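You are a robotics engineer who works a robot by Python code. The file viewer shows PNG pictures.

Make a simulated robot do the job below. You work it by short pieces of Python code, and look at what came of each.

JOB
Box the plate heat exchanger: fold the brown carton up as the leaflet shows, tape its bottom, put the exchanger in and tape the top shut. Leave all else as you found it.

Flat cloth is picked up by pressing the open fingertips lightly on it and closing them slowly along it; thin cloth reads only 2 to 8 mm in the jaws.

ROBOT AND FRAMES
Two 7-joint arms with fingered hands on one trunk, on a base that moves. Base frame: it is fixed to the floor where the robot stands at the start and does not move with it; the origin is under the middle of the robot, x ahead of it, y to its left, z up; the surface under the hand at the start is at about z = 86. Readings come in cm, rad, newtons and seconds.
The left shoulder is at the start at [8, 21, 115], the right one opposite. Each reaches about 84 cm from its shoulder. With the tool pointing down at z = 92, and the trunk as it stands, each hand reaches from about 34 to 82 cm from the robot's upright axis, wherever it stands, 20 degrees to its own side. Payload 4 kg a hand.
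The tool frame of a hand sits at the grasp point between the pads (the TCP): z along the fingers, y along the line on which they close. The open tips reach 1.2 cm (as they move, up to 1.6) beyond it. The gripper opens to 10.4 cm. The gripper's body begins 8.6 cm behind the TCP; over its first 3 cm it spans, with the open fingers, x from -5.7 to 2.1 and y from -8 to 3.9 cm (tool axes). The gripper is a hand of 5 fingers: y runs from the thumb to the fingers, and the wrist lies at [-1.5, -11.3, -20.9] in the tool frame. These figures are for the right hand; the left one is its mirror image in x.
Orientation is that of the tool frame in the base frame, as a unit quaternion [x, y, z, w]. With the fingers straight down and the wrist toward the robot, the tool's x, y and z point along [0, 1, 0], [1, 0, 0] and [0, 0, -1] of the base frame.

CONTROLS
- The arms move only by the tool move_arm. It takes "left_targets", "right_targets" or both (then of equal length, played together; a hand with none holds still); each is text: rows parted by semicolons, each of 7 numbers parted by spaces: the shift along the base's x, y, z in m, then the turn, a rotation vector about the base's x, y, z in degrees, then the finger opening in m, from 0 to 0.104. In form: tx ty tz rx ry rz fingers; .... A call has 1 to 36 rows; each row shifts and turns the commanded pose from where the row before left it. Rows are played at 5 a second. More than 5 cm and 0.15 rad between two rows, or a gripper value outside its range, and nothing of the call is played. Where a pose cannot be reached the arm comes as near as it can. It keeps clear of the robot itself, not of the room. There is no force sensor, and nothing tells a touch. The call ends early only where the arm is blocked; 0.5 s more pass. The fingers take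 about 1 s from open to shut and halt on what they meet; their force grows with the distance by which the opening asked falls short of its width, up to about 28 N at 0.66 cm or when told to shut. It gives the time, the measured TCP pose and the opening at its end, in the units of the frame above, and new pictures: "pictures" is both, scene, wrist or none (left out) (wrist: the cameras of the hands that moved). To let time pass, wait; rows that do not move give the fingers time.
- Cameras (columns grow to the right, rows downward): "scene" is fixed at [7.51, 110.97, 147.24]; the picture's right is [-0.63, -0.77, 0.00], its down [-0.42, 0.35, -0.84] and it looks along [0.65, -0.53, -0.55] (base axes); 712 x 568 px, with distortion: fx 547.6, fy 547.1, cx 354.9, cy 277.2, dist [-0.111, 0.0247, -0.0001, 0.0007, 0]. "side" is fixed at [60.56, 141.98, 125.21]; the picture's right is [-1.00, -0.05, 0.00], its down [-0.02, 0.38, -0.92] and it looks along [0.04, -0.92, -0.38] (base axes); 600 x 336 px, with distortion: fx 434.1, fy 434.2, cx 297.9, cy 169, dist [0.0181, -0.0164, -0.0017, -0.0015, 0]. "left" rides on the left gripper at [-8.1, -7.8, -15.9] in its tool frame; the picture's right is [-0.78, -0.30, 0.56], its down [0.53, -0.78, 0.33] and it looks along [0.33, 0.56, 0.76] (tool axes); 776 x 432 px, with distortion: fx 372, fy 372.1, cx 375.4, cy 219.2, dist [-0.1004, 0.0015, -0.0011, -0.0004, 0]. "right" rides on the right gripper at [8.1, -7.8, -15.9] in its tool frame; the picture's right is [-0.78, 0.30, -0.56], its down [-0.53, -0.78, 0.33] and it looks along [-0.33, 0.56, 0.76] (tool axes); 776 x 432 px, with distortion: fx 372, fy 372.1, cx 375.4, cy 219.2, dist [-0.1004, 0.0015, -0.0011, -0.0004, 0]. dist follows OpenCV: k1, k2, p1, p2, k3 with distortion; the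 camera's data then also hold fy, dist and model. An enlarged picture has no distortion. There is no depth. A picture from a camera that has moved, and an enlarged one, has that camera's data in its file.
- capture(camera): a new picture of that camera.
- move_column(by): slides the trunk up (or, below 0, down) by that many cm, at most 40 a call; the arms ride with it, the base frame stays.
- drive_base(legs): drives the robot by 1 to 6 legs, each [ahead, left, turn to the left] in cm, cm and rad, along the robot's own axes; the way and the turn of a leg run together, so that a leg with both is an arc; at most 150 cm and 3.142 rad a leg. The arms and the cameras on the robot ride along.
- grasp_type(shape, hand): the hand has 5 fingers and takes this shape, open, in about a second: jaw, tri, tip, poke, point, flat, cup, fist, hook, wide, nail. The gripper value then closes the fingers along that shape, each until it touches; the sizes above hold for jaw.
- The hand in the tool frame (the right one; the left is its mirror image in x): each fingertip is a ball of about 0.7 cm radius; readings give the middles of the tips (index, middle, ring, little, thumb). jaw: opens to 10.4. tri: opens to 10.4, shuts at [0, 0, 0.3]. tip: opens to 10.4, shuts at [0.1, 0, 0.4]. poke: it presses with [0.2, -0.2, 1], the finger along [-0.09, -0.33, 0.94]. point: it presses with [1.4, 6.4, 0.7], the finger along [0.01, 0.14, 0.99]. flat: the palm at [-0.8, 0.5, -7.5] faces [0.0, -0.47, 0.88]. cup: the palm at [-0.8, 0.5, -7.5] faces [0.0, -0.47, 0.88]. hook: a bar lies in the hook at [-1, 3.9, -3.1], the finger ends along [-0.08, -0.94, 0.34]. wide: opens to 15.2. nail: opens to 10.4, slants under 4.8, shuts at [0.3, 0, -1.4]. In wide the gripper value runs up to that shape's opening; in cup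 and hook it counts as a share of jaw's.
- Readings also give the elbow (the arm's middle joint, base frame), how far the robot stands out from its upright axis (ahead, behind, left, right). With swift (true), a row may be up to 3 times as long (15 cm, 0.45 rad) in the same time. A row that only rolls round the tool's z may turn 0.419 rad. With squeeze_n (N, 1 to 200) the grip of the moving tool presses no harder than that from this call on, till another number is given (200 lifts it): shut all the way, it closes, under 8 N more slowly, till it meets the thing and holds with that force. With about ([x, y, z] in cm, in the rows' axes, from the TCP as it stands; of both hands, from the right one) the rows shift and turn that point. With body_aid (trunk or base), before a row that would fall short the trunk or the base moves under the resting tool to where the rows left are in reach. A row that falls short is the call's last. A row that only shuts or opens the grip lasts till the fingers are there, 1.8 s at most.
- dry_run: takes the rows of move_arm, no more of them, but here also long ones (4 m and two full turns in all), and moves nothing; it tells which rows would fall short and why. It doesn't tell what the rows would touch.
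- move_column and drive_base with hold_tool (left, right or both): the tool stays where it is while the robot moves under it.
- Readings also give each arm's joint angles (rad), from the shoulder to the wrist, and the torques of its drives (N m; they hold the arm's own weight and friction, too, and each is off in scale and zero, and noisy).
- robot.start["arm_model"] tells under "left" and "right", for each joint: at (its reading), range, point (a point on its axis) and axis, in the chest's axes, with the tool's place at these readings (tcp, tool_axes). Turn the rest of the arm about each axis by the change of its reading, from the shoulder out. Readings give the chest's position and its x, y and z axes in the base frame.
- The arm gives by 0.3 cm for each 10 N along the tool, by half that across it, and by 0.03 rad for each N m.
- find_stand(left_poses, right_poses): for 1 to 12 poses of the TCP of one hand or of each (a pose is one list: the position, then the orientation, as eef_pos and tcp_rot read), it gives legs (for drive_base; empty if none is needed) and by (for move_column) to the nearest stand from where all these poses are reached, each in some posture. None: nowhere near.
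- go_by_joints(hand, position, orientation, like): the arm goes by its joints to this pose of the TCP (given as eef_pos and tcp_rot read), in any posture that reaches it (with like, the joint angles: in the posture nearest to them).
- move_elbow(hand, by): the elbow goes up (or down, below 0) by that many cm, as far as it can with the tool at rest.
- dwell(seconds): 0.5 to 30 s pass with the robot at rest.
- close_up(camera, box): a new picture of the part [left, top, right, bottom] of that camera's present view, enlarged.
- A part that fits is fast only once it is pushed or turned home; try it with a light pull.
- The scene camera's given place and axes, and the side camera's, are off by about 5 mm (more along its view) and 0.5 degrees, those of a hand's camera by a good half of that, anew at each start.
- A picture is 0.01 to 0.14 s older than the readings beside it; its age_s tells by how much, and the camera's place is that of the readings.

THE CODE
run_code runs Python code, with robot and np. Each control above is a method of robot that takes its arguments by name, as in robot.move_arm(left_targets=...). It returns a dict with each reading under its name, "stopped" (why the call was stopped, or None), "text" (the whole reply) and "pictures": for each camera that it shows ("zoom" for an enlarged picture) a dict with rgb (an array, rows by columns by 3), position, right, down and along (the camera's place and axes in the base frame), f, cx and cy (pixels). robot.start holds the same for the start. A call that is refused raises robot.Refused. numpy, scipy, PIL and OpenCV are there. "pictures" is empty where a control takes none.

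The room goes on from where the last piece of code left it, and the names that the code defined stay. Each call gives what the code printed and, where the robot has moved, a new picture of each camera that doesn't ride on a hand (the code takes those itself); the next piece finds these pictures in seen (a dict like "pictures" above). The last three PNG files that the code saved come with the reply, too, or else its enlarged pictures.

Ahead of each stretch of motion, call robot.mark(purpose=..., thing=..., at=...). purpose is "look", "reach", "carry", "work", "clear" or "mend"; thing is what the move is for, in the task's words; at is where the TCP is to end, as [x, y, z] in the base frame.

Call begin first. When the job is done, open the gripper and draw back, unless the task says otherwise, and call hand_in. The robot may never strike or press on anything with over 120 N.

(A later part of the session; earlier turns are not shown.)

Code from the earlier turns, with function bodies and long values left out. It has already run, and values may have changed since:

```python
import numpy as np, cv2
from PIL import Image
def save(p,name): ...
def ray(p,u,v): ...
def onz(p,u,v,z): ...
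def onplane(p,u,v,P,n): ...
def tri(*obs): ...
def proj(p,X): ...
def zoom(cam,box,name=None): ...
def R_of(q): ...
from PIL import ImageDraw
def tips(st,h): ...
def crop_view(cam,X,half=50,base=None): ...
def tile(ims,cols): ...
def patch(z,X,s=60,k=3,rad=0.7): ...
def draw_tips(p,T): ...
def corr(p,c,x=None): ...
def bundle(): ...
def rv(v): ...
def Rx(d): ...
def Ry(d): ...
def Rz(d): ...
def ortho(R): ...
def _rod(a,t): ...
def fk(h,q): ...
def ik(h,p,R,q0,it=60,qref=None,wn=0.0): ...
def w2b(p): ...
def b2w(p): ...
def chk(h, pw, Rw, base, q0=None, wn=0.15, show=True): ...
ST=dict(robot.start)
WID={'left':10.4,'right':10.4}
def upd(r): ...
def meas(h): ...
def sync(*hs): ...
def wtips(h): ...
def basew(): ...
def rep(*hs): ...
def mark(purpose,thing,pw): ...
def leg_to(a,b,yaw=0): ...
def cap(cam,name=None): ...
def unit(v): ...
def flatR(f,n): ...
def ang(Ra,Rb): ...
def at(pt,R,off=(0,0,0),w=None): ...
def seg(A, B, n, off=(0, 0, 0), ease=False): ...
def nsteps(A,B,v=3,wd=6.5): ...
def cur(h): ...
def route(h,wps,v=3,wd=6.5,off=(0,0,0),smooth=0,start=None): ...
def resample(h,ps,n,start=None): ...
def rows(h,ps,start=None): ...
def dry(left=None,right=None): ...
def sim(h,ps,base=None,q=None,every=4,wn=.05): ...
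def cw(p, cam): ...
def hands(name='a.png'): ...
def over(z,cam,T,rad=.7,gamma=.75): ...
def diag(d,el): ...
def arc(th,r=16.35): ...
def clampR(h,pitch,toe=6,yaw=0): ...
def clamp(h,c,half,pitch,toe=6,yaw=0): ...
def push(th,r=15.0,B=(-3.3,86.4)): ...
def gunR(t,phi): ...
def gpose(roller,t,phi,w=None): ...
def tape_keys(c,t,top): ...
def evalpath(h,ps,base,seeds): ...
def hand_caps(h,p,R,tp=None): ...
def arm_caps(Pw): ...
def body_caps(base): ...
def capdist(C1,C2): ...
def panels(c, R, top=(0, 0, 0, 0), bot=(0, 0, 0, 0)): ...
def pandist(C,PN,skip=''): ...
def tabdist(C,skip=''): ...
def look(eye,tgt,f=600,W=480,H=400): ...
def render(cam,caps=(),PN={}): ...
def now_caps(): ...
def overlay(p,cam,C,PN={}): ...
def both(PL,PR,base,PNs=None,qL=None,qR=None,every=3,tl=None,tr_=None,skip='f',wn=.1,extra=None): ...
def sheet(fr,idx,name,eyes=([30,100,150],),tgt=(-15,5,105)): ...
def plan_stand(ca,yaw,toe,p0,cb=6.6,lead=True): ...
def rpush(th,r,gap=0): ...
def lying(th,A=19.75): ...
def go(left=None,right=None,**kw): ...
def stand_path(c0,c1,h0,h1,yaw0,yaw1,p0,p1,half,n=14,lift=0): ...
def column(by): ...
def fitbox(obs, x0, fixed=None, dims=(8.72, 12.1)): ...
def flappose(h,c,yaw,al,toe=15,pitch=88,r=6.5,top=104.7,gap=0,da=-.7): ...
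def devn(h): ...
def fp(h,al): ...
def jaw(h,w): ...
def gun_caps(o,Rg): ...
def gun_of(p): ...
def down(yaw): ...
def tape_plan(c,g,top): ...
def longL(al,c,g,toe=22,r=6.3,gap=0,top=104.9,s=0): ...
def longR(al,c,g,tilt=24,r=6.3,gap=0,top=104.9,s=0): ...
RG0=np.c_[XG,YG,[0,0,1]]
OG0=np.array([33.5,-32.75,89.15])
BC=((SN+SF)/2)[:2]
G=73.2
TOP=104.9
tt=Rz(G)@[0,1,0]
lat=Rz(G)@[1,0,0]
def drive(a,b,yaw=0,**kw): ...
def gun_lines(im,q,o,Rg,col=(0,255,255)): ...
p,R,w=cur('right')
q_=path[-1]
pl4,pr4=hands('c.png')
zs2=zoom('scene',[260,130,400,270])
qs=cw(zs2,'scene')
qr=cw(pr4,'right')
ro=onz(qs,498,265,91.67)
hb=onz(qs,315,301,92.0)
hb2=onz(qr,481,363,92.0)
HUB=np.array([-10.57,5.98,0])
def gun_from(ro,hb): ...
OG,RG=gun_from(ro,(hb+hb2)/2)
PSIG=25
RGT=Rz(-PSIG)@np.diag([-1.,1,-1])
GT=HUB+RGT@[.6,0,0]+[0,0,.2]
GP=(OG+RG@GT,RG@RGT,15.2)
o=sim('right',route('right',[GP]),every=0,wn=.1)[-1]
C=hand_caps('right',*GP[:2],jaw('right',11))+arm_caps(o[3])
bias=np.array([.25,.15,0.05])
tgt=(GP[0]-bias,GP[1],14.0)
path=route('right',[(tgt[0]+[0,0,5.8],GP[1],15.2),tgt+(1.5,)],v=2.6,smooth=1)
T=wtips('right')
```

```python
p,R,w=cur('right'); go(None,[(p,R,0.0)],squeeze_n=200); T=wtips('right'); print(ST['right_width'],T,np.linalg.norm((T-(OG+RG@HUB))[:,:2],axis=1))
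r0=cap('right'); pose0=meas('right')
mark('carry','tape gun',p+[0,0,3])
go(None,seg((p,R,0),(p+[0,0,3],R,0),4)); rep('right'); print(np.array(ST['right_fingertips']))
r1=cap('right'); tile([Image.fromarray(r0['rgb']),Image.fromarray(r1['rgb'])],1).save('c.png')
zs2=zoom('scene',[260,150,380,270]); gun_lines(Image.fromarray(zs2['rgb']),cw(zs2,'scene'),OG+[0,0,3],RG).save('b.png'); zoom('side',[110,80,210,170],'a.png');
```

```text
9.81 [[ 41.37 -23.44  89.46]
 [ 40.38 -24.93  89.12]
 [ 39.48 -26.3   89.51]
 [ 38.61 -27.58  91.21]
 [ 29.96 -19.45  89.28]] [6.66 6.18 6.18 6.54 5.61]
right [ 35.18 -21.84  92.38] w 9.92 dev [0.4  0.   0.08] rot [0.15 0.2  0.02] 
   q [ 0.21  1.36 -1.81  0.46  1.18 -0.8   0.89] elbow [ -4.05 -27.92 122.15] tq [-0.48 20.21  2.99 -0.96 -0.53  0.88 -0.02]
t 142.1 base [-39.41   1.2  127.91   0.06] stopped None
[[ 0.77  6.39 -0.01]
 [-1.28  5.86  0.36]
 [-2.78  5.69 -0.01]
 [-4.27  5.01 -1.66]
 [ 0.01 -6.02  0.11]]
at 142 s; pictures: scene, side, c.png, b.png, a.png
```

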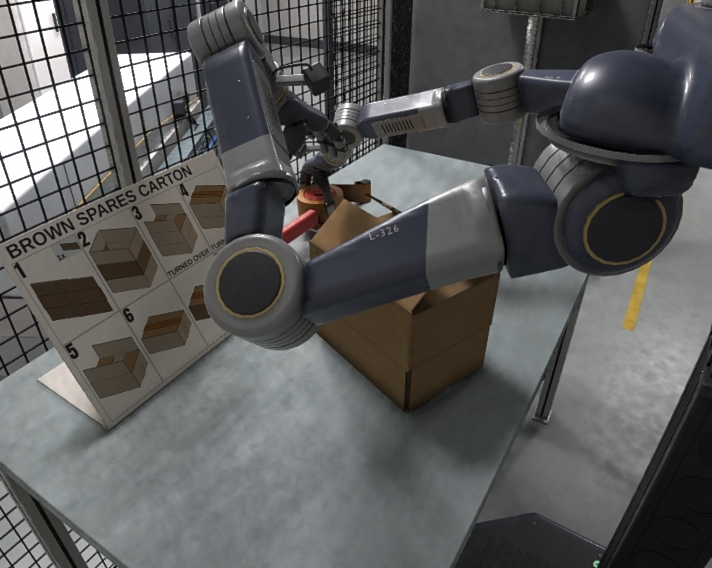

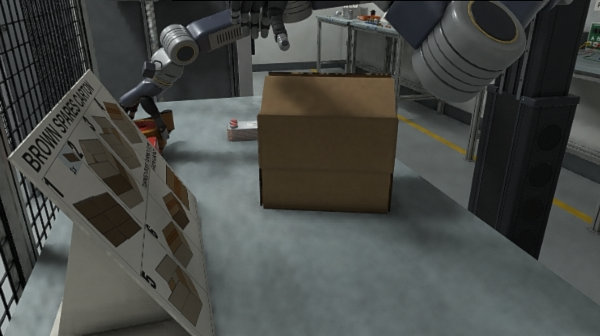

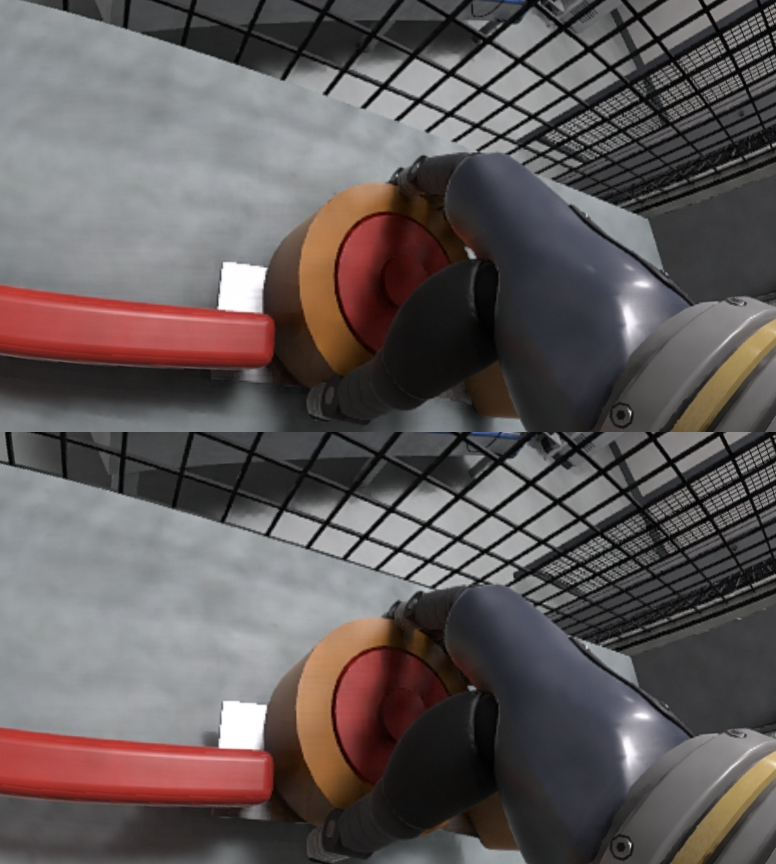

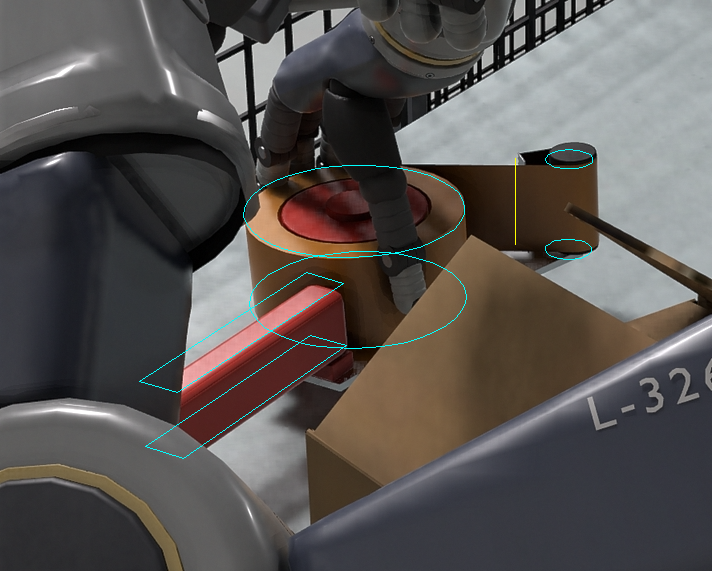

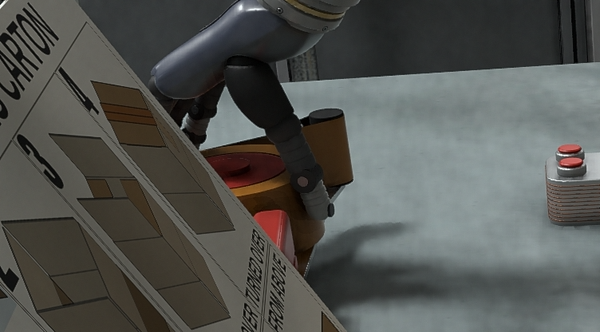

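```python
p,R=pose0; RGT=RG.T@R; GT=RG.T@(p-OG); print(GT,RGT)
def gun_of(p): Rg=p[1]@RGT.T; return p[0]-Rg@GT,Rg
def tape_keys(c,t,top,ph0=-32):
    c=np.array([c[0],c[1],0.]);t=np.array(t)
    K=[(-15,-4,ph0),(-13.2,-4,ph0),(-13.2,0,ph0+5),(-12,1.2,-15),(-6,1.2,5),(0,1.2,15),(6,1.2,25),(12,1.2,40),(13.2,0,55),(13.2,-7.5,60),(13.2,-7.5,35)]
    return [gpose(c+t*s+[0,0,top+z],t,ph) for s,z,ph in K]
for top in (104.9,96.5):
  for cx,cy,hd,cz in [(49,0,-7,130),(49,4,-2,128),(47,-3,-7,132),(51,0,-5,126)]:
    bp=np.r_[BC,0]-Rz(hd)@[cx,cy,0]; base=np.array([bp[0],bp[1],cz-(104.9-top),hd]);print('---',top,cx,cy,base)
    PL,PR=tape_plan(BC,G,top)
    qL=sim('left',route('left',[PL[0]]),base,None,0,.1)[-1][0]
    qR=sim('right',route('right',[PR[0]]),base,None,0,.1)[-1][0]
    fr,oL,oR=both(PL,PR,base,panels([*BC,top-5.2],Rz(G),top=(90,90,90,90)),qL,qR,every=6,tl=jaw('left',7),tr_=jaw('right',10),extra=lambda i:gun_caps(*gun_of(PR[i])),skip='fc')
    if cx==49 and cy==0 and top>100: sheet(fr,[2,7,14,18],'a.png',eyes=([20,84,125],[60,-70,150]))
```

```text
[-11.15   6.39   0.35] [[-0.91  0.42  0.  ]
 [ 0.42  0.91  0.  ]
 [ 0.    0.   -1.  ]]
--- 104.9 49 0 [-51.85  11.57 130.    -7.  ]
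0 L 0.71(j6) R 0.35(j4) LR (15.0, 'fc') body (23.4, 'cb') tab (12.8, 'f') boxL [('t0', (6.7, 'p'))] boxR [('w2', (8.3, 'r'))]
6 L 0.75(j6) R 1.03(j4) LR (10.8, 'fc') body (23.4, 'cb') tab (18.7, 'f') boxL [('t0', (6.7, 'p'))] boxR [('w2', (7.8, 'r'))]
12 L 0.69(j6) R 0.42(j1) LR (2.8, 'fc') body (18.9, 'ab') tab (18.7, 'f') boxL [('t1', (6.7, 'p'))] boxR [('t0', (8.0, 'r'))]
18 L 0.70(j6) R 0.00(j1) ERR5.8 LR (9.8, 'ff') body (10.7, 'gb') tab (10.1, 'c') boxL [('t1', (6.7, 'p'))] boxR [('w3', (2.4, 'p'))]
20 L 0.71(j6) R 0.00(j1) ERR1.9 LR (5.5, 'ff') body (15.5, 'gb') tab (10.1, 'c') boxL [('t1', (6.7, 'p'))] boxR [('w3', (-0.3, 'r'))]
--- 104.9 49 4 [-52.32   3.31 128.    -2.  ]
0 L 0.63(j6) R 0.62(j4) LR (15.0, 'fc') body (23.4, 'cb') tab (12.8, 'f') boxL [('t0', (6.7, 'p'))] boxR [('w2', (8.3, 'r'))]
6 L 0.68(j6) R 1.09(j2) LR (10.8, 'fc') body (23.4, 'cb') tab (18.7, 'f') boxL [('t0', (6.7, 'p'))] boxR [('w2', (7.8, 'r'))]
12 L 0.60(j6) R 0.39(j4) LR (2.8, 'fc') body (16.9, 'ab') tab (17.1, 'u') boxL [('t1', (6.7, 'p'))] boxR [('t0', (8.0, 'r'))]
18 L 0.61(j6) R 0.00(j7) ERR7.5 LR (9.8, 'ff') body (9.4, 'cb') tab (10.1, 'c') boxL [('t1', (6.7, 'p'))] boxR [('w3', (2.4, 'p'))]
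20 L 0.61(j6) R 0.00(j3) ERR0.5 LR (5.5, 'ff') body (12.9, 'ab') tab (10.1, 'c') boxL [('t1', (6.7, 'p'))] boxR [('w3', (-0.3, 'r'))]
--- 104.9 47 -3 [-49.5  14.3 132.   -7. ]
0 L 0.75(j6) R 0.48(j4) LR (15.0, 'fc') body (22.3, 'cb') tab (12.8, 'f') boxL [('t0', (6.7, 'p'))] boxR [('w2', (8.3, 'r'))]
6 L 0.78(j6) R 1.11(j4) LR (10.8, 'fc') body (22.3, 'cb') tab (18.7, 'f') boxL [('t0', (6.7, 'p'))] boxR [('w2', (7.8, 'r'))]
12 L 0.74(j6) R 0.40(j4) LR (2.8, 'fc') body (0.3, 'ab') tab (18.7, 'f') boxL [('t1', (6.7, 'p'))] boxR [('t0', (8.0, 'r'))]
18 L 0.75(j6) R 0.40(j2) LR (9.8, 'ff') body (-3.7, 'ab') tab (10.1, 'c') boxL [('t1', (6.7, 'p'))] boxR [('w3', (2.4, 'p'))]
20 L 0.75(j6) R 0.46(j2) LR (5.5, 'ff') body (-1.8, 'ab') tab (10.1, 'c') boxL [('t1', (6.7, 'p'))] boxR [('w3', (-0.3, 'r'))]
--- 104.9 51 0 [-54.02  10.04 126.    -5.  ]
0 L 0.65(j6) R 0.31(j4) LR (15.0, 'fc') body (24.4, 'cb') tab (12.8, 'f') boxL [('t0', (6.7, 'p'))] boxR [('w2', (8.3, 'r'))]
6 L 0.69(j6) R 0.99(j4) LR (10.8, 'fc') body (24.4, 'cb') tab (18.7, 'f') boxL [('t0', (6.7, 'p'))] boxR [('w2', (7.8, 'r'))]
12 L 0.62(j6) R 0.41(j4) LR (2.8, 'fc') body (18.6, 'ab') tab (17.3, 'u') boxL [('t1', (6.7, 'p'))] boxR [('t0', (8.0, 'r'))]
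18 L 0.64(j6) R 0.00(j3) ERR0.9 LR (9.8, 'ff') body (12.5, 'gb') tab (10.1, 'c') boxL [('t1', (6.7, 'p'))] boxR [('w3', (2.4, 'p'))]
20 L 0.64(j6) R 0.18(j3) LR (5.5, 'ff') body (15.6, 'cb') tab (10.1, 'c') boxL [('t1', (6.7, 'p'))] boxR [('w3', (-0.3, 'r'))]
--- 96.5 49 0 [-51.85  11.57 121.6   -7.  ]
0 L 0.74(j6) R 0.35(j4) LR (15.0, 'fc') body (23.4, 'cb') tab (4.4, 'f') boxL [('t0', (6.7, 'p'))] boxR [('w2', (8.3, 'r'))]
6 L 0.77(j6) R 1.03(j4) LR (10.8, 'fc') body (23.4, 'cb') tab (10.2, 'f') boxL [('t0', (6.7, 'p'))] boxR [('w2', (7.8, 'r'))]
12 L 0.70(j6) R 0.42(j4) LR (2.8, 'fc') body (7.9, 'ab') tab (10.2, 'f') boxL [('t1', (6.7, 'p'))] boxR [('t0', (8.0, 'r'))]
18 L 0.71(j6) R 0.42(j2) LR (9.8, 'ff') body (-2.5, 'ab') tab (1.7, 'c') boxL [('t1', (6.7, 'p'))] boxR [('w3', (2.4, 'p'))]
20 L 0.71(j6) R 0.49(j4) LR (5.5, 'ff') body (-0.2, 'ab') tab (1.7, 'c') boxL [('t1', (6.7, 'p'))] boxR [('w3', (-0.3, 'r'))]
--- 96.5 49 4 [-52.32   3.31 119.6   -2.  ]
0 L 0.67(j6) R 0.62(j4) LR (15.0, 'fc') body (23.4, 'cb') tab (4.4, 'f') boxL [('t0', (6.7, 'p'))] boxR [('w2', (8.3, 'r'))]
6 L 0.70(j6) R 1.10(j2) LR (10.8, 'fc') body (23.4, 'cb') tab (10.2, 'f') boxL [('t0', (6.7, 'p'))] boxR [('w2', (7.8, 'r'))]
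12 L 0.61(j6) R 0.39(j4) LR (2.8, 'fc') body (16.9, 'ab') tab (10.2, 'f') boxL [('t1', (6.7, 'p'))] boxR [('t0', (8.0, 'r'))]
18 L 0.61(j6) R 0.00(j7) ERR7.5 LR (9.8, 'ff') body (9.4, 'cb') tab (1.7, 'c') boxL [('t1', (6.7, 'p'))] boxR [('w3', (2.4, 'p'))]
20 L 0.61(j6) R 0.00(j3) ERR0.5 LR (5.5, 'ff') body (12.9, 'ab') tab (1.7, 'c') boxL [('t1', (6.7, 'p'))] boxR [('w3', (-0.3, 'r'))]
--- 96.5 47 -3 [-49.5  14.3 123.6  -7. ]
0 L 0.79(j6) R 0.48(j4) LR (15.0, 'fc') body (22.3, 'cb') tab (4.4, 'f') boxL [('t0', (6.7, 'p'))] boxR [('w2', (8.3, 'r'))]
6 L 0.81(j6) R 1.11(j4) LR (10.8, 'fc') body (22.3, 'cb') tab (10.2, 'f') boxL [('t0', (6.7, 'p'))] boxR [('w2', (7.8, 'r'))]
12 L 0.75(j6) R 0.40(j4) LR (2.8, 'fc') body (0.5, 'ab') tab (10.2, 'f') boxL [('t1', (6.7, 'p'))] boxR [('t0', (8.0, 'r'))]
18 L 0.76(j6) R 0.40(j2) LR (9.8, 'ff') body (-3.7, 'ab') tab (1.7, 'c') boxL [('t1', (6.7, 'p'))] boxR [('w3', (2.4, 'p'))]
20 L 0.76(j6) R 0.46(j2) LR (5.5, 'ff') body (-1.7, 'ab') tab (1.7, 'c') boxL [('t1', (6.7, 'p'))] boxR [('w3', (-0.3, 'r'))]
--- 96.5 51 0 [-54.02  10.04 117.6   -5.  ]
0 L 0.68(j6) R 0.31(j4) LR (15.0, 'fc') body (24.4, 'cb') tab (4.4, 'f') boxL [('t0', (6.7, 'p'))] boxR [('w2', (8.3, 'r'))]
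6 L 0.71(j6) R 0.99(j4) LR (10.8, 'fc') body (24.4, 'cb') tab (10.2, 'f') boxL [('t0', (6.7, 'p'))] boxR [('w2', (7.8, 'r'))]
12 L 0.63(j6) R 0.41(j4) LR (2.8, 'fc') body (18.6, 'ab') tab (10.2, 'f') boxL [('t1', (6.7, 'p'))] boxR [('t0', (8.0, 'r'))]
18 L 0.64(j6) R 0.00(j3) ERR0.9 LR (9.8, 'ff') body (12.5, 'gb') tab (1.7, 'c') boxL [('t1', (6.7, 'p'))] boxR [('w3', (2.4, 'p'))]
20 L 0.64(j6) R 0.18(j3) LR (5.5, 'ff') body (15.6, 'cb') tab (1.7, 'c') boxL [('t1', (6.7, 'p'))] boxR [('w3', (-0.3, 'r'))]
at 142 s; pictures: a.png
```

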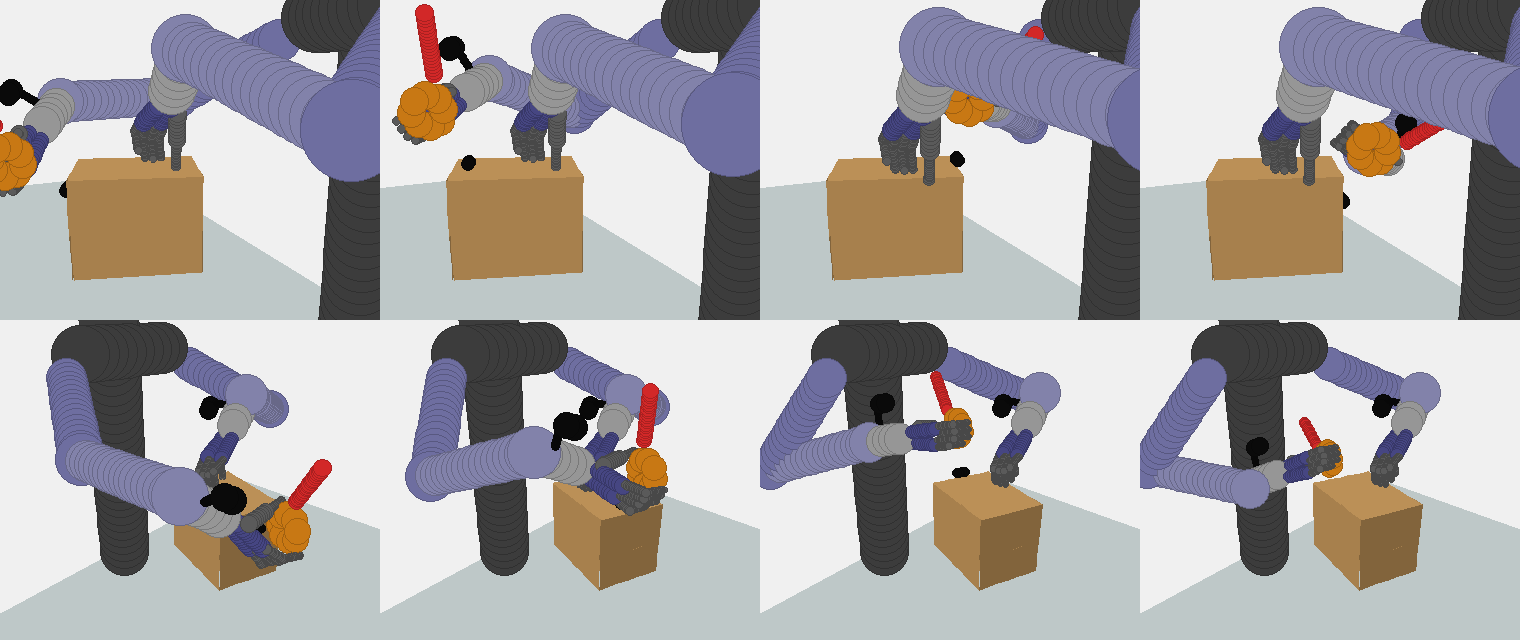

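```python
def to_now(ps,base):
    b=basew();Rd=Rz(b[3]-base[3]); return [(b[:3]+Rd@(p[0]-np.array(base[:3],float)),Rd@p[1],p[2]) for p in ps]
def dry2(pl_,pr_):
    a={}
    if pl_: a['left_targets']=rows('left',pl_)[0]
    if pr_: a['right_targets']=rows('right',pr_)[0]
    try: t=robot.dry_run(**a)['text']
    except Exception as e: t='refused '+str(e)
    return '\n'.join(l for l in t.split('\n') if 'fingertips' not in l)
for cx,cy,hd,cz,ph0 in [(49,0,-7,130,-30),(49,4,-2,130,-30),(50,-5,-12,130,-20),(49,-8,-17,132,-20),(49,0,-7,136,-20),(51,0,-5,126,-30),(52,4,0,130,-25)]:
    bp=np.r_[BC,0]-Rz(hd)@[cx,cy,0]; base=np.array([bp[0],bp[1],cz,hd])
    K=tape_keys(BC,tt,104.9,ph0);PR=[K[0]]
    for A,B in zip(K,K[1:]): PR+=seg(A,B,2)
    PL,_=tape_plan(BC,G,104.9)
    print((cx,cy,hd,cz,ph0),dry2(to_now(PL,base),to_now(PR,base)))
```

```text
(49, 0, -7, 130, -30) every row is in reach
(49, 4, -2, 130, -30) every row is in reach
(50, -5, -12, 130, -20) every row is in reach
(49, -8, -17, 132, -20) right hand would fall short: row 1 (row 1: joint 4 at its end (1 is at the shoulder); short by 5.2 cm and 0.436 rad; another posture of the arm reaches the last pose; with body_aid the robot looks for a place from which the rows are in reach)
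(49, 0, -7, 136, -20) every row is in reach
(51, 0, -5, 126, -30) every row is in reach
(52, 4, 0, 130, -25) every row is in reach
at 142 s; pictures: scene, side
```

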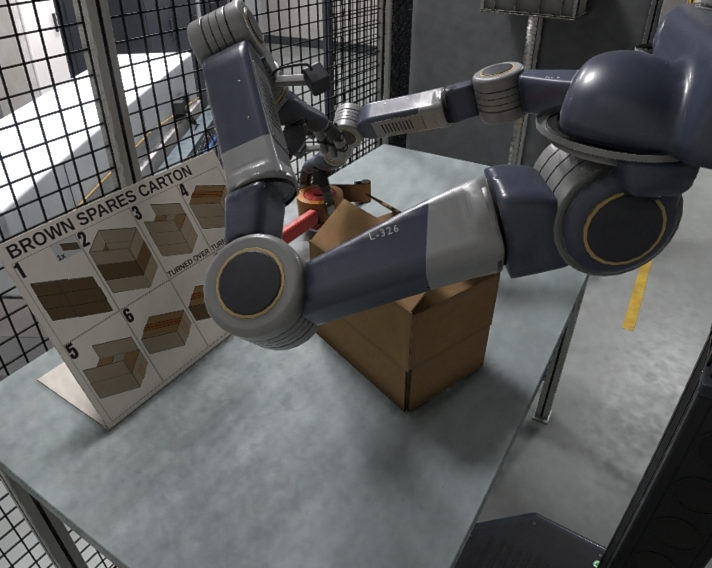

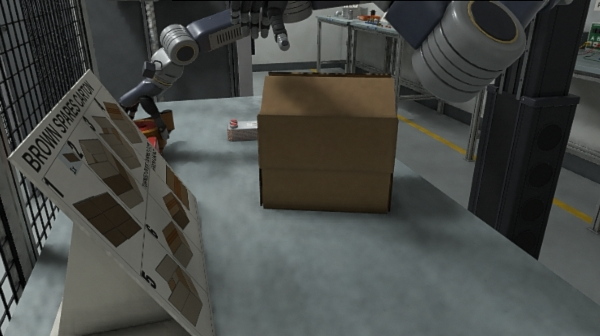

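```python
TB=np.array([-54.15,8.15,130,-4]); C3=np.r_[BC,0]; PH0=-28
def gp(s,z,ph,l=0,top=None): return gpose(C3+tt*s+lat*l+[0,0,(TOP if top is None else top)+z],tt,ph,0.0)
pre=to_now([gp(-16.5,-2,PH0)],TB)[0]; p,R,w=cur('right')
path=route('right',[(p+[-1,1,6],R,0),pre],v=2.5,wd=6.5,smooth=2)
for q_ in path[::3]+[path[-1]]:
    o,Rg=gun_of(q_); print(q_[0],o,o+Rg@[-29,3.6,0],tabdist(gun_caps(o,Rg)))
print(dry2(None,path))
mark('carry','tape gun',gp(-16.5,-2,PH0)[0])
go(None,path); column(TB[2]-128); drive(TB[0],TB[1],TB[3]); rep(); print(np.array(ST['right_fingertips']))
r2=cap('right'); pl4=cap('left'); tile([Image.fromarray(pl4['rgb']),Image.fromarray(r2['rgb'])],1).save('c.png')
o,Rg=gun_of(meas('right'))
za=zoom('side',[120,10,400,220]); gun_lines(Image.fromarray(za['rgb']),cw(za,'side'),o,Rg).save('a.png')
```

```text
[ 34.45 -21.5   94.3 ] [ 28.72 -33.01  93.95] [30.62 -3.85 93.95] (5.3, 'r')
[ 34.1  -19.75  98.8 ] [ 27.9  -30.92  97.36] [ 30.99  -2.02 100.37] (8.8, 'c')
[ 34.89 -16.66 100.64] [ 27.4  -26.26  96.49] [ 33.9    0.08 107.36] (8.0, 'c')
[ 35.72 -13.53 102.39] [ 27.03 -20.64  96.14] [ 36.92   0.51 113.71] (7.8, 'c')
[ 36.55 -10.4  104.15] [ 26.89 -14.41  96.68] [ 39.75  -0.52 118.93] (8.7, 'c')
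[ 37.38  -7.26 105.9 ] [27.08 -7.88 98.23] [ 42.19  -2.56 122.67] (10.6, 'c')
[ 38.21  -4.13 107.66] [ 27.68  -1.39 100.81] [ 44.06  -5.09 124.73] (13.5, 'c')
[ 38.21  -4.13 107.66] [ 27.68  -1.39 100.81] [ 44.06  -5.09 124.73] (13.5, 'c')
every row is in reach
left [ -4.36  16.02 118.05] w 15.14 dev [0.17 0.74 0.05] rot [-0.06  0.36  0.1 ] 
   q [ 0.59  1.31 -0.86  1.45  1.64 -1.74 -0.69] elbow [-20.24  43.85 120.9 ] tq [-0.76 10.84  4.06  1.88  0.62  1.04 -0.05]
right [ 23.94  -2.85 109.77] w 9.91 dev [0.   0.76 0.11] rot [0.15 0.04 0.36] 
   q [ 0.17  1.3  -1.03  0.27  2.01 -0.89  1.07] elbow [-20.02 -22.12 120.62] tq [-0.62 20.87  3.71  5.29  1.67  0.43  0.02]
t 150.0 base [-53.32   8.27 129.68  -4.41] stopped None
[[ 0.52  6.49  0.05]
 [-1.06  5.9   0.32]
 [-2.83  5.74  0.11]
 [-4.32  5.01 -1.51]
 [-0.13 -6.06  0.17]]
at 150 s; pictures: scene, side, c.png, a.png
```

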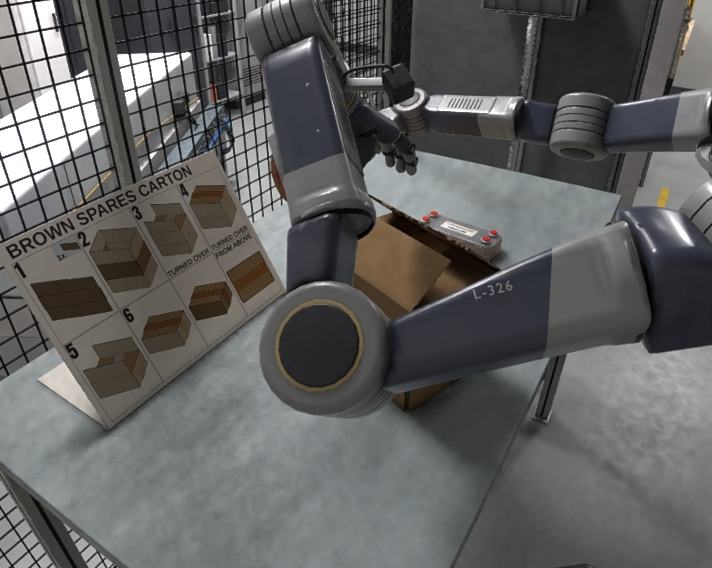

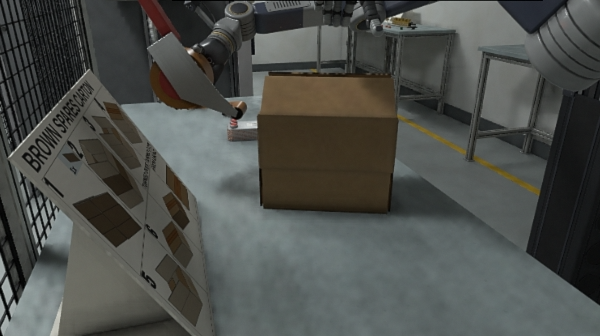

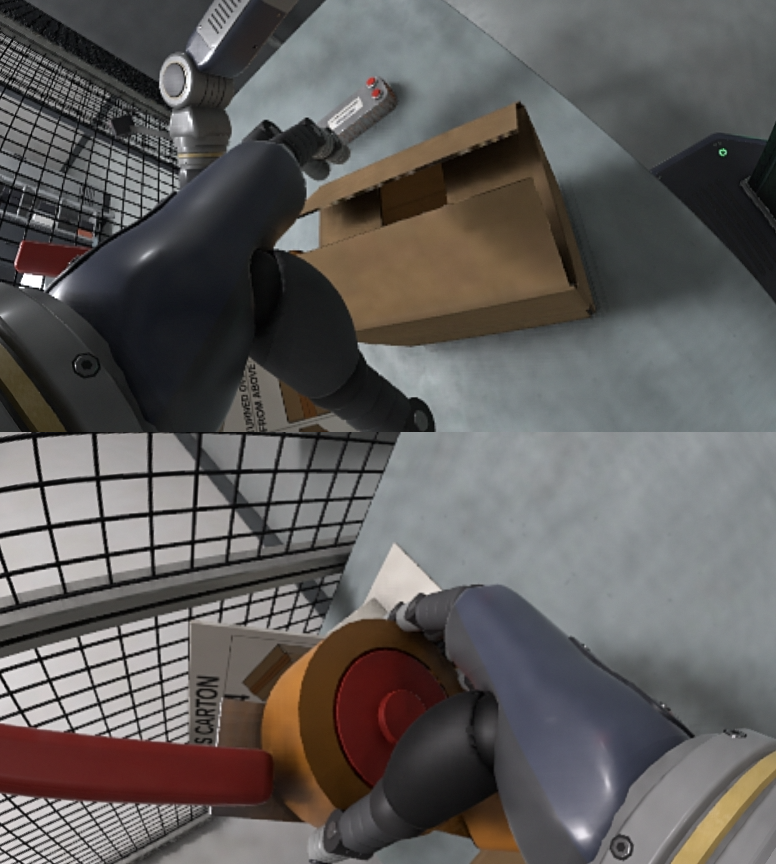

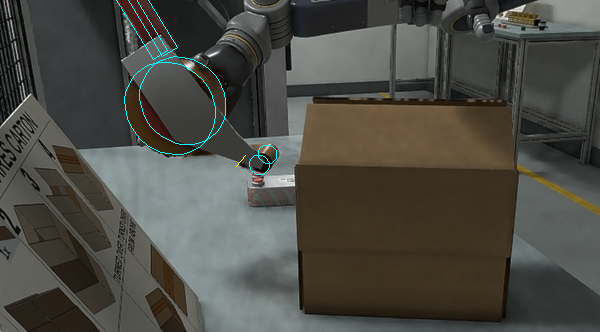

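```python
r=robot.capture(camera='side'); print([ (k,r[k]) for k in r if k in('right_eef_pos','time_s','robot x, y, heading','chest position')]); print(ST['robot x, y, heading'],ST['chest position'],ST['right_eef_pos'])
za=zoom('side',[190,80,280,130]); im=Image.fromarray(za['rgb']).point(lambda x:int(255*(x/255)**.7)); im.resize((1200,664),Image.BICUBIC).save('a.png'); gun_lines(im,cw(za,'side'),o,Rg).save('b.png')
```

```text
[]
[9.41, 48.84, 0.197] [9.73, 49.43, 129.68] [87.12, 59.63, 109.77]
at 150 s; pictures: a.png, b.png
```

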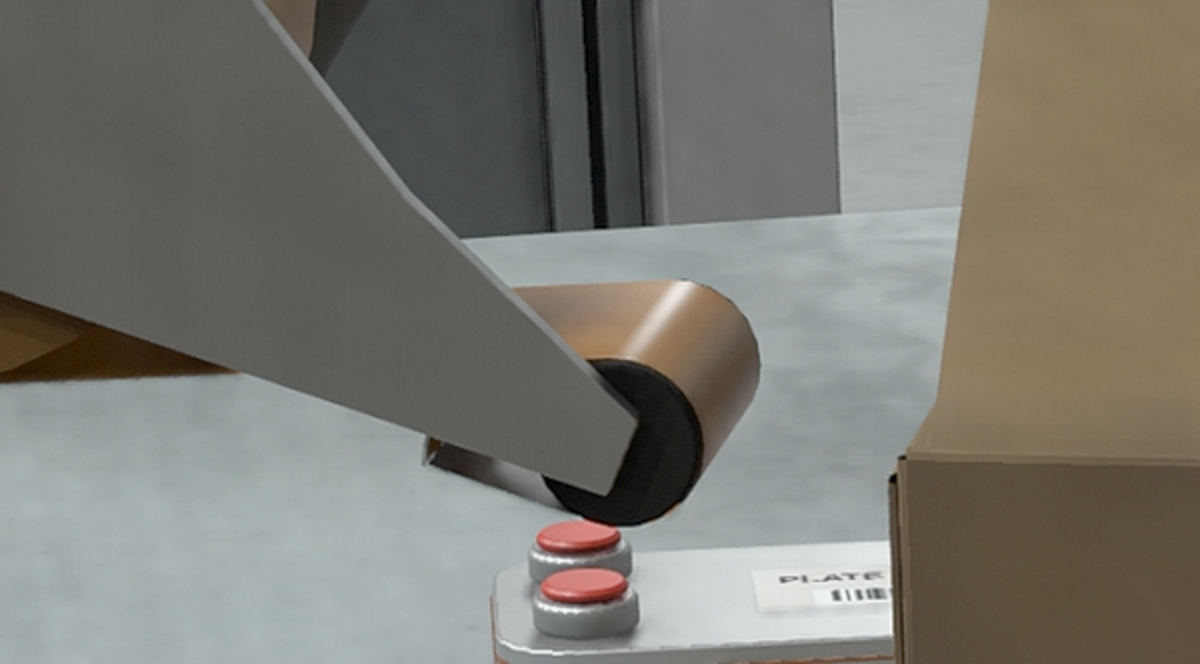

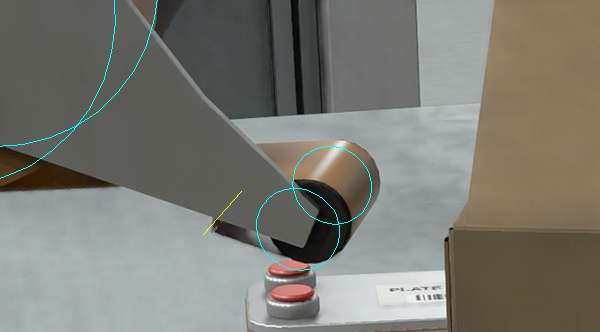

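```python
YL=20
def holdL(al,s=5.5,r=5.2,dz=0,gap=0,top=None):
    top=TOP if top is None else top; a=np.radians(al);o=1.0+gap;u=8.45-r*np.sin(a)+o*np.cos(a);z=top-.3+r*np.cos(a)+o*np.sin(a)
    w=min(15.2,2*u/np.cos(np.radians(YL))-1.5); tz=np.interp(w,[10.4,15.2],[.35,-1.4])
    return (C3+tt*s+[0,0,z+tz+dz],down(G-180+YL),w)
q=cw(pl4,'left'); print('flap corners',onz(q,536,178,111.6),onz(q,517,131,111.6),[C3+tt*11.65+lat*l for l in(3.5,-3.5)])
h0=holdL(36,gap=.9)
pL=route('left',[(h0[0]+[0,0,3.5],h0[1],14.5),h0],v=2.2,smooth=1); als=[36,45,54,63,71,78,84,88,90]
fL=[holdL(a,dz=-.45*(a-36)/54) for a in als]
print(h0,fL[-1],dry2(pL+fL,None))
mark('reach','long bottom flaps',h0[0]); go(pL,None); rep(); print(wtips('left'),np.array(ST['chest position']),ST['robot x, y, heading'])
pl4=cap('left','c.png'); za=zoom('side',[230,40,430,160],'a.png')
```

```text
flap corners [-13.53  12.2  111.6 ] [-14.44   8.38 111.6 ] [array([-13.35,  12.31,   0.  ]), array([-15.38,   5.61,   0.  ])]
(array([ -8.48,   7.18, 109.23]), array([[ 1.  ,  0.06,  0.  ],
       [ 0.06, -1.  ,  0.  ],
       [ 0.  ,  0.  , -1.  ]]), np.float64(13.25088518114597)) (array([ -8.48,   7.18, 105.5 ]), array([[ 1.  ,  0.06,  0.  ],
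       [ 0.06, -1.  ,  0.  ],
       [ 0.  ,  0.  , -1.  ]]), np.float64(5.417155521093426)) every row is in reach
left [ -8.07   8.   109.47] w 13.65 dev [0.41 0.82 0.24] rot [-0.29  0.49 -0.01] 
   q [ 0.52  1.09 -1.04  1.65  1.4  -1.51 -0.5 ] elbow [-21.26  41.35 114.93] tq [ 0.15  9.94  4.2   3.13  0.55  1.05 -0.02]
right [ 24.09  -2.87 109.79] w 9.85 dev [0.15 0.75 0.13] rot [0.19 0.1  0.28] 
   q [ 0.17  1.3  -1.03  0.27  2.01 -0.89  1.07] elbow [-20.13 -21.9  120.75] tq [-0.38 20.93  3.5   5.58  1.58  0.48  0.11]
t 151.9 base [-53.4    8.23 129.89  -4.53] stopped None
[[ -8.18   0.68 110.23]
 [ -6.57   0.65 110.05]
 [ -4.9    0.83 110.33]
 [ -3.38   1.27 112.48]
 [ -8.5   15.42 110.19]] [  9.67  49.37 129.89] [9.42, 48.84, 0.195]
at 152 s; pictures: scene, side, c.png, a.png
```

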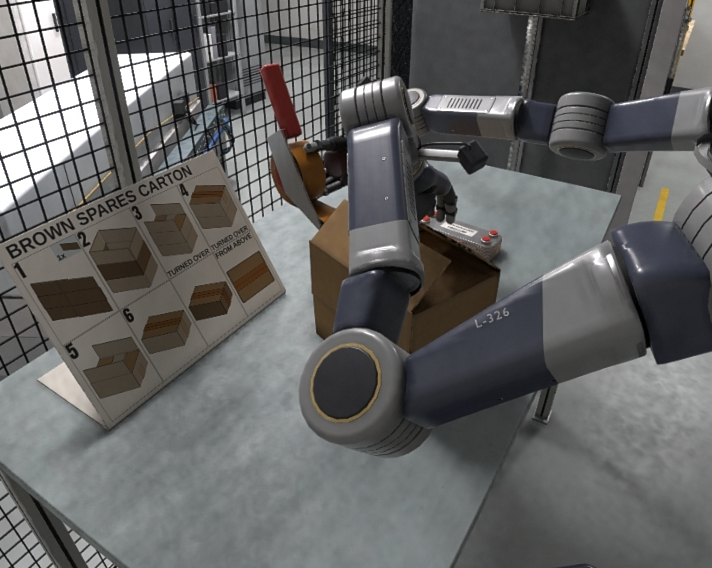

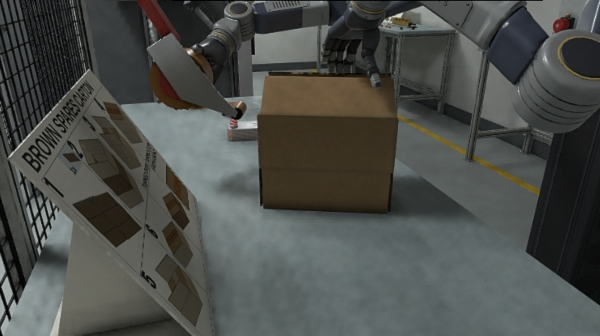

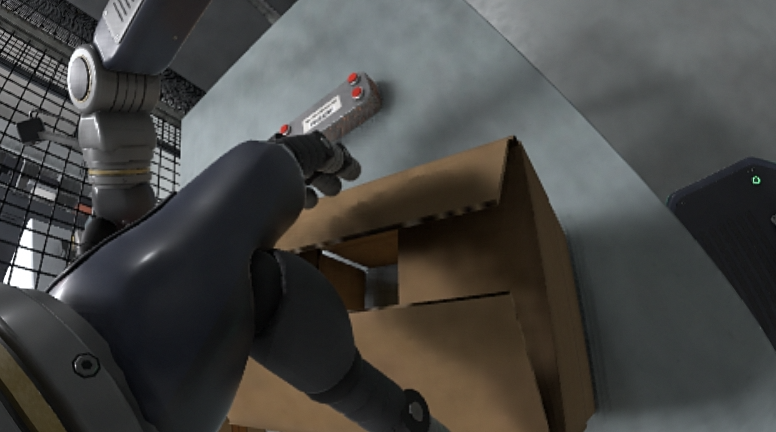

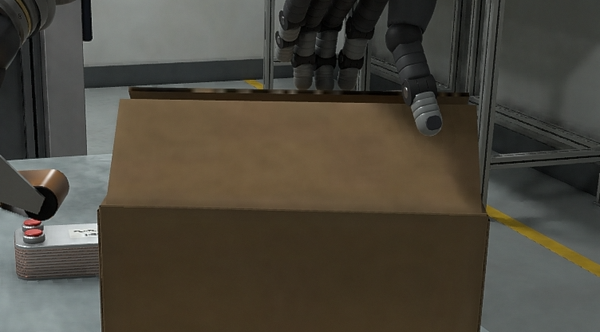

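```python
print(ST['chest axes'])
over(za,'side',wtips('left')).save('a.png')
zs2=zoom('scene',[400,170,500,250]); over(zs2,'scene',wtips('left')).save('b.png')
q=cw(pl4,'left'); im=over(pl4,'left',[]); d=ImageDraw.Draw(im)
for o_,e1,e2 in panels([*BC,99.65],Rz(G),top=(38,38,90,90)).values(): d.line([tuple(x) for x in proj(q,[o_+e1*t for t in np.linspace(0,1,9)]+[o_+e1+e2*t for t in np.linspace(0,1,5)]+[o_+e2+e1*t for t in np.linspace(1,0,9)])],fill=(0,255,255))
for X in [[-2.99,-31.5,90.6],[-3.15,-35.05,90.6],[12.15,-32.3,90.6]]:
    u,v=proj(q,X)[0]; d.ellipse([u-2,v-2,u+2,v+2],fill=(0,255,0))
im.save('c.png')
```

```text
[[0.9805, 0.1967, -0.0041], [-0.1967, 0.9805, -0.0001], [0.004, 0.0009, 1.0]]
at 152 s; pictures: a.png, b.png, c.png
```

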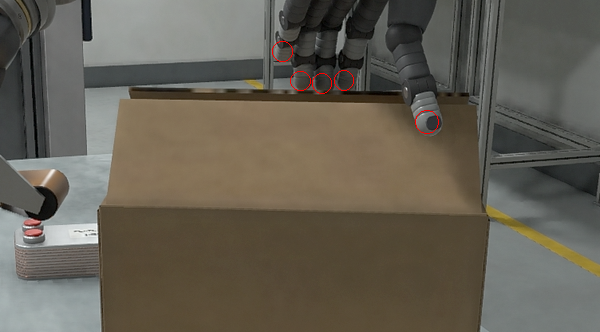

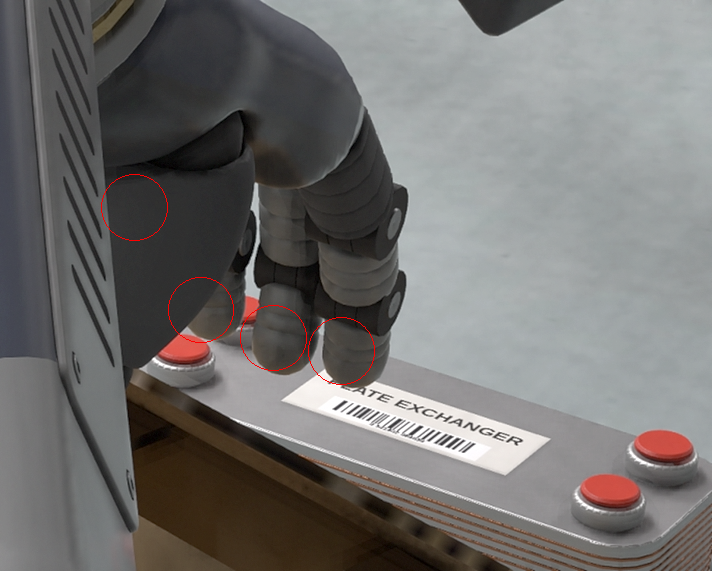

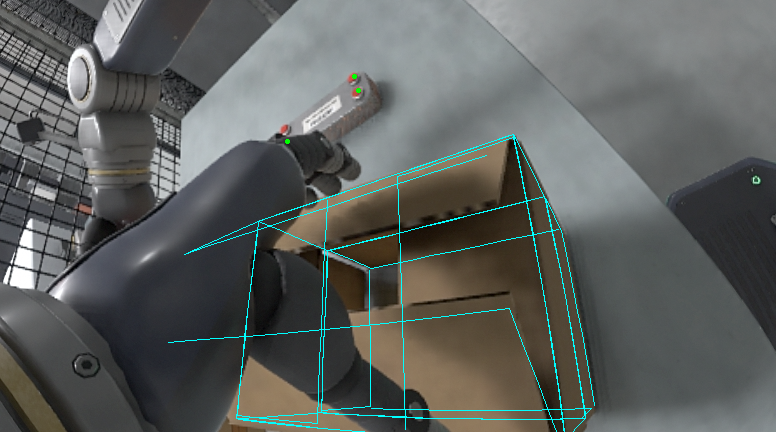

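```python
sync()
als=[40,48,56,64,71,78,84,88,90]
fL=[holdL(38,gap=.4)]+[holdL(a,dz=-.45*(a-36)/54) for a in als]
mark('work','long bottom flaps',fL[-1][0]); go(fL,None); rep(); print(wtips('left'))
pl4=cap('left','c.png'); za=zoom('side',[210,60,430,160],'a.png')
```

```text
left [ -8.76   7.2  106.2 ] w 2.96 dev [-0.28  0.01  0.7 ] rot [ 0.43 -0.28  0.1 ] 
   q [ 0.53  1.03 -1.11  1.66  1.33 -1.45 -0.51] elbow [-22.12  40.94 113.44] tq [-2.02  6.17  0.57  0.85 -0.57  0.61 -0.2 ]
right [ 23.85  -2.83 109.92] w 9.92 dev [-0.24  0.04  0.13] rot [ 0.02 -0.03  0.18] 
   q [ 0.16  1.3  -1.03  0.26  2.01 -0.89  1.06] elbow [-20.3  -22.01 120.7 ] tq [-0.65 21.24  3.44  5.42  1.77  0.45  0.  ]
t 155.2 base [-53.6    8.19 129.76  -4.41] stopped None
[[ -9.24   5.81 106.13]
 [ -7.38   3.29 105.97]
 [ -5.83   2.33 106.13]
 [ -4.2    1.86 108.1 ]
 [ -9.09   9.52 105.63]]
at 155 s; pictures: scene, side, c.png, a.png
```

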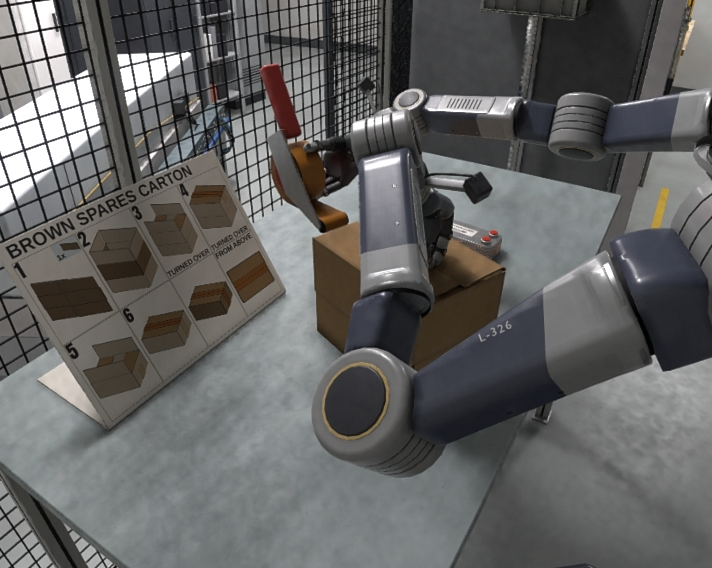

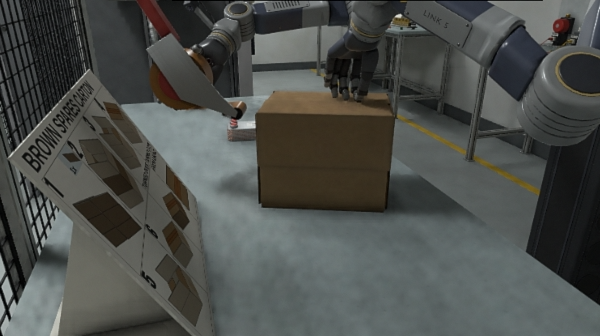

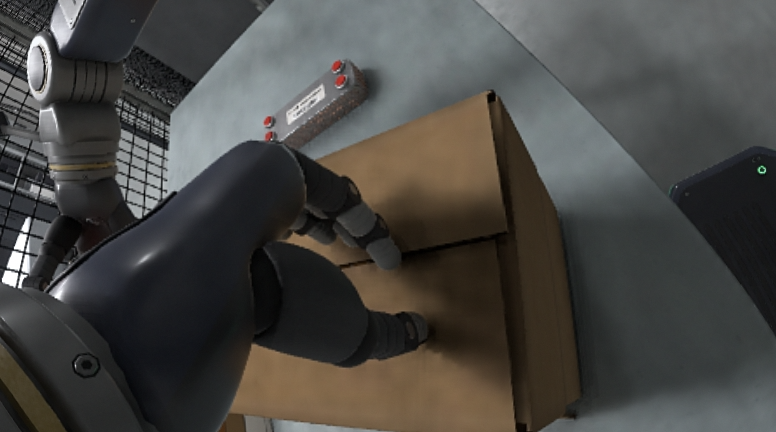

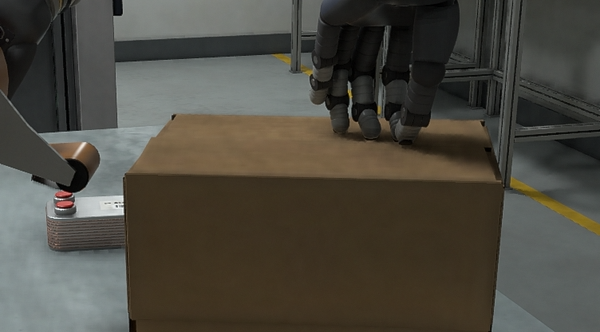

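```python
zl=zoom('left',[330,60,620,432],'b.png'); zs2=zoom('scene',[290,200,520,380],'c.png')
qd=cw(za,'side');ql=cw(pl4,'left');qs=cw(zs2,'scene')
obs=[(qd,125,177,(1,-1,5.0)),(qd,503,183,(1,1,5.0)),(qd,174,116,(-1,-1,5.0)),(qd,484,123,(-1,1,5.0)),(ql,494,92,(-1,1,5.0)),(ql,527,430,(1,1,5.0))]
x=fitbox(obs,[-4,6,99.65,0,0,73,0],fixed=[3,4],dims=(8.65,12.0))
print(tri((qd,489,151),(ql,496,238)),onz(qd,156,140,104.9),onz(ql,342,267,104.9))
```

```text
fit [-3.53  4.23 99.52  0.    0.   74.15 -4.18] res 0.19
(array([-14.6 ,   7.46, 104.52]), array([0.35, 0.35])) [  7.81   1.3  104.9 ] [ -5.3    4.41 104.9 ]
at 156 s; pictures: b.png, c.png
```

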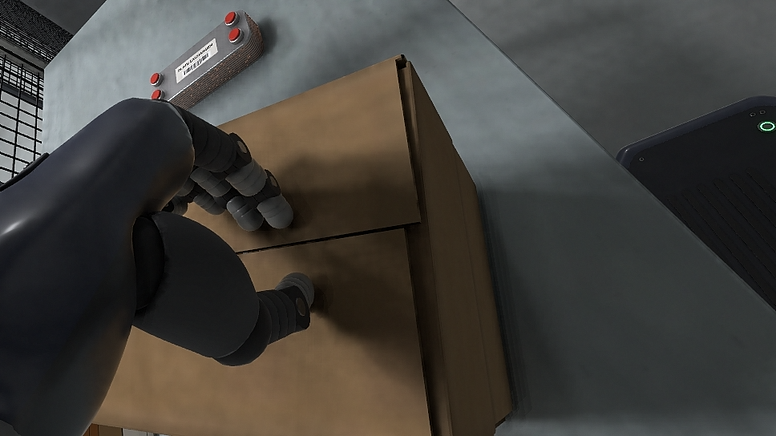

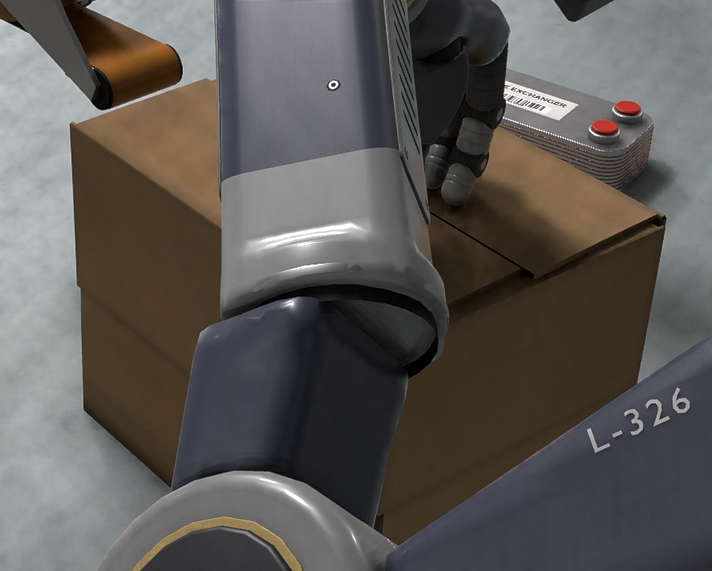

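```python
ql=cw(zl,'left')
zs3=zoom('scene',[440,262,510,312],'a.png'); zs4=zoom('scene',[300,205,365,255],'b.png'); za=zoom('side',[215,85,305,135],'c.png')
a1,e1=tri((qs,533,276),(ql,420,222)); a2,e2=tri((qs,521,269),(ql,404,229)); print(a1,e1,a2,e2,(a1-a2)@tt)
print(tri((qs,664,226),(ql,411,62)), tri((qs,654,216),(ql,396,58)))
```

```text
[-14.69   8.22 104.73] [0.13 0.13] [-14.04   8.23 104.88] [0.18 0.18] 0.6261797203499027
(array([-17.85,   0.32, 104.36]), array([0.07, 0.07])) (array([-17.25,  -0.21, 104.51]), array([0.07, 0.07]))
at 156 s; pictures: a.png, b.png, c.png
```

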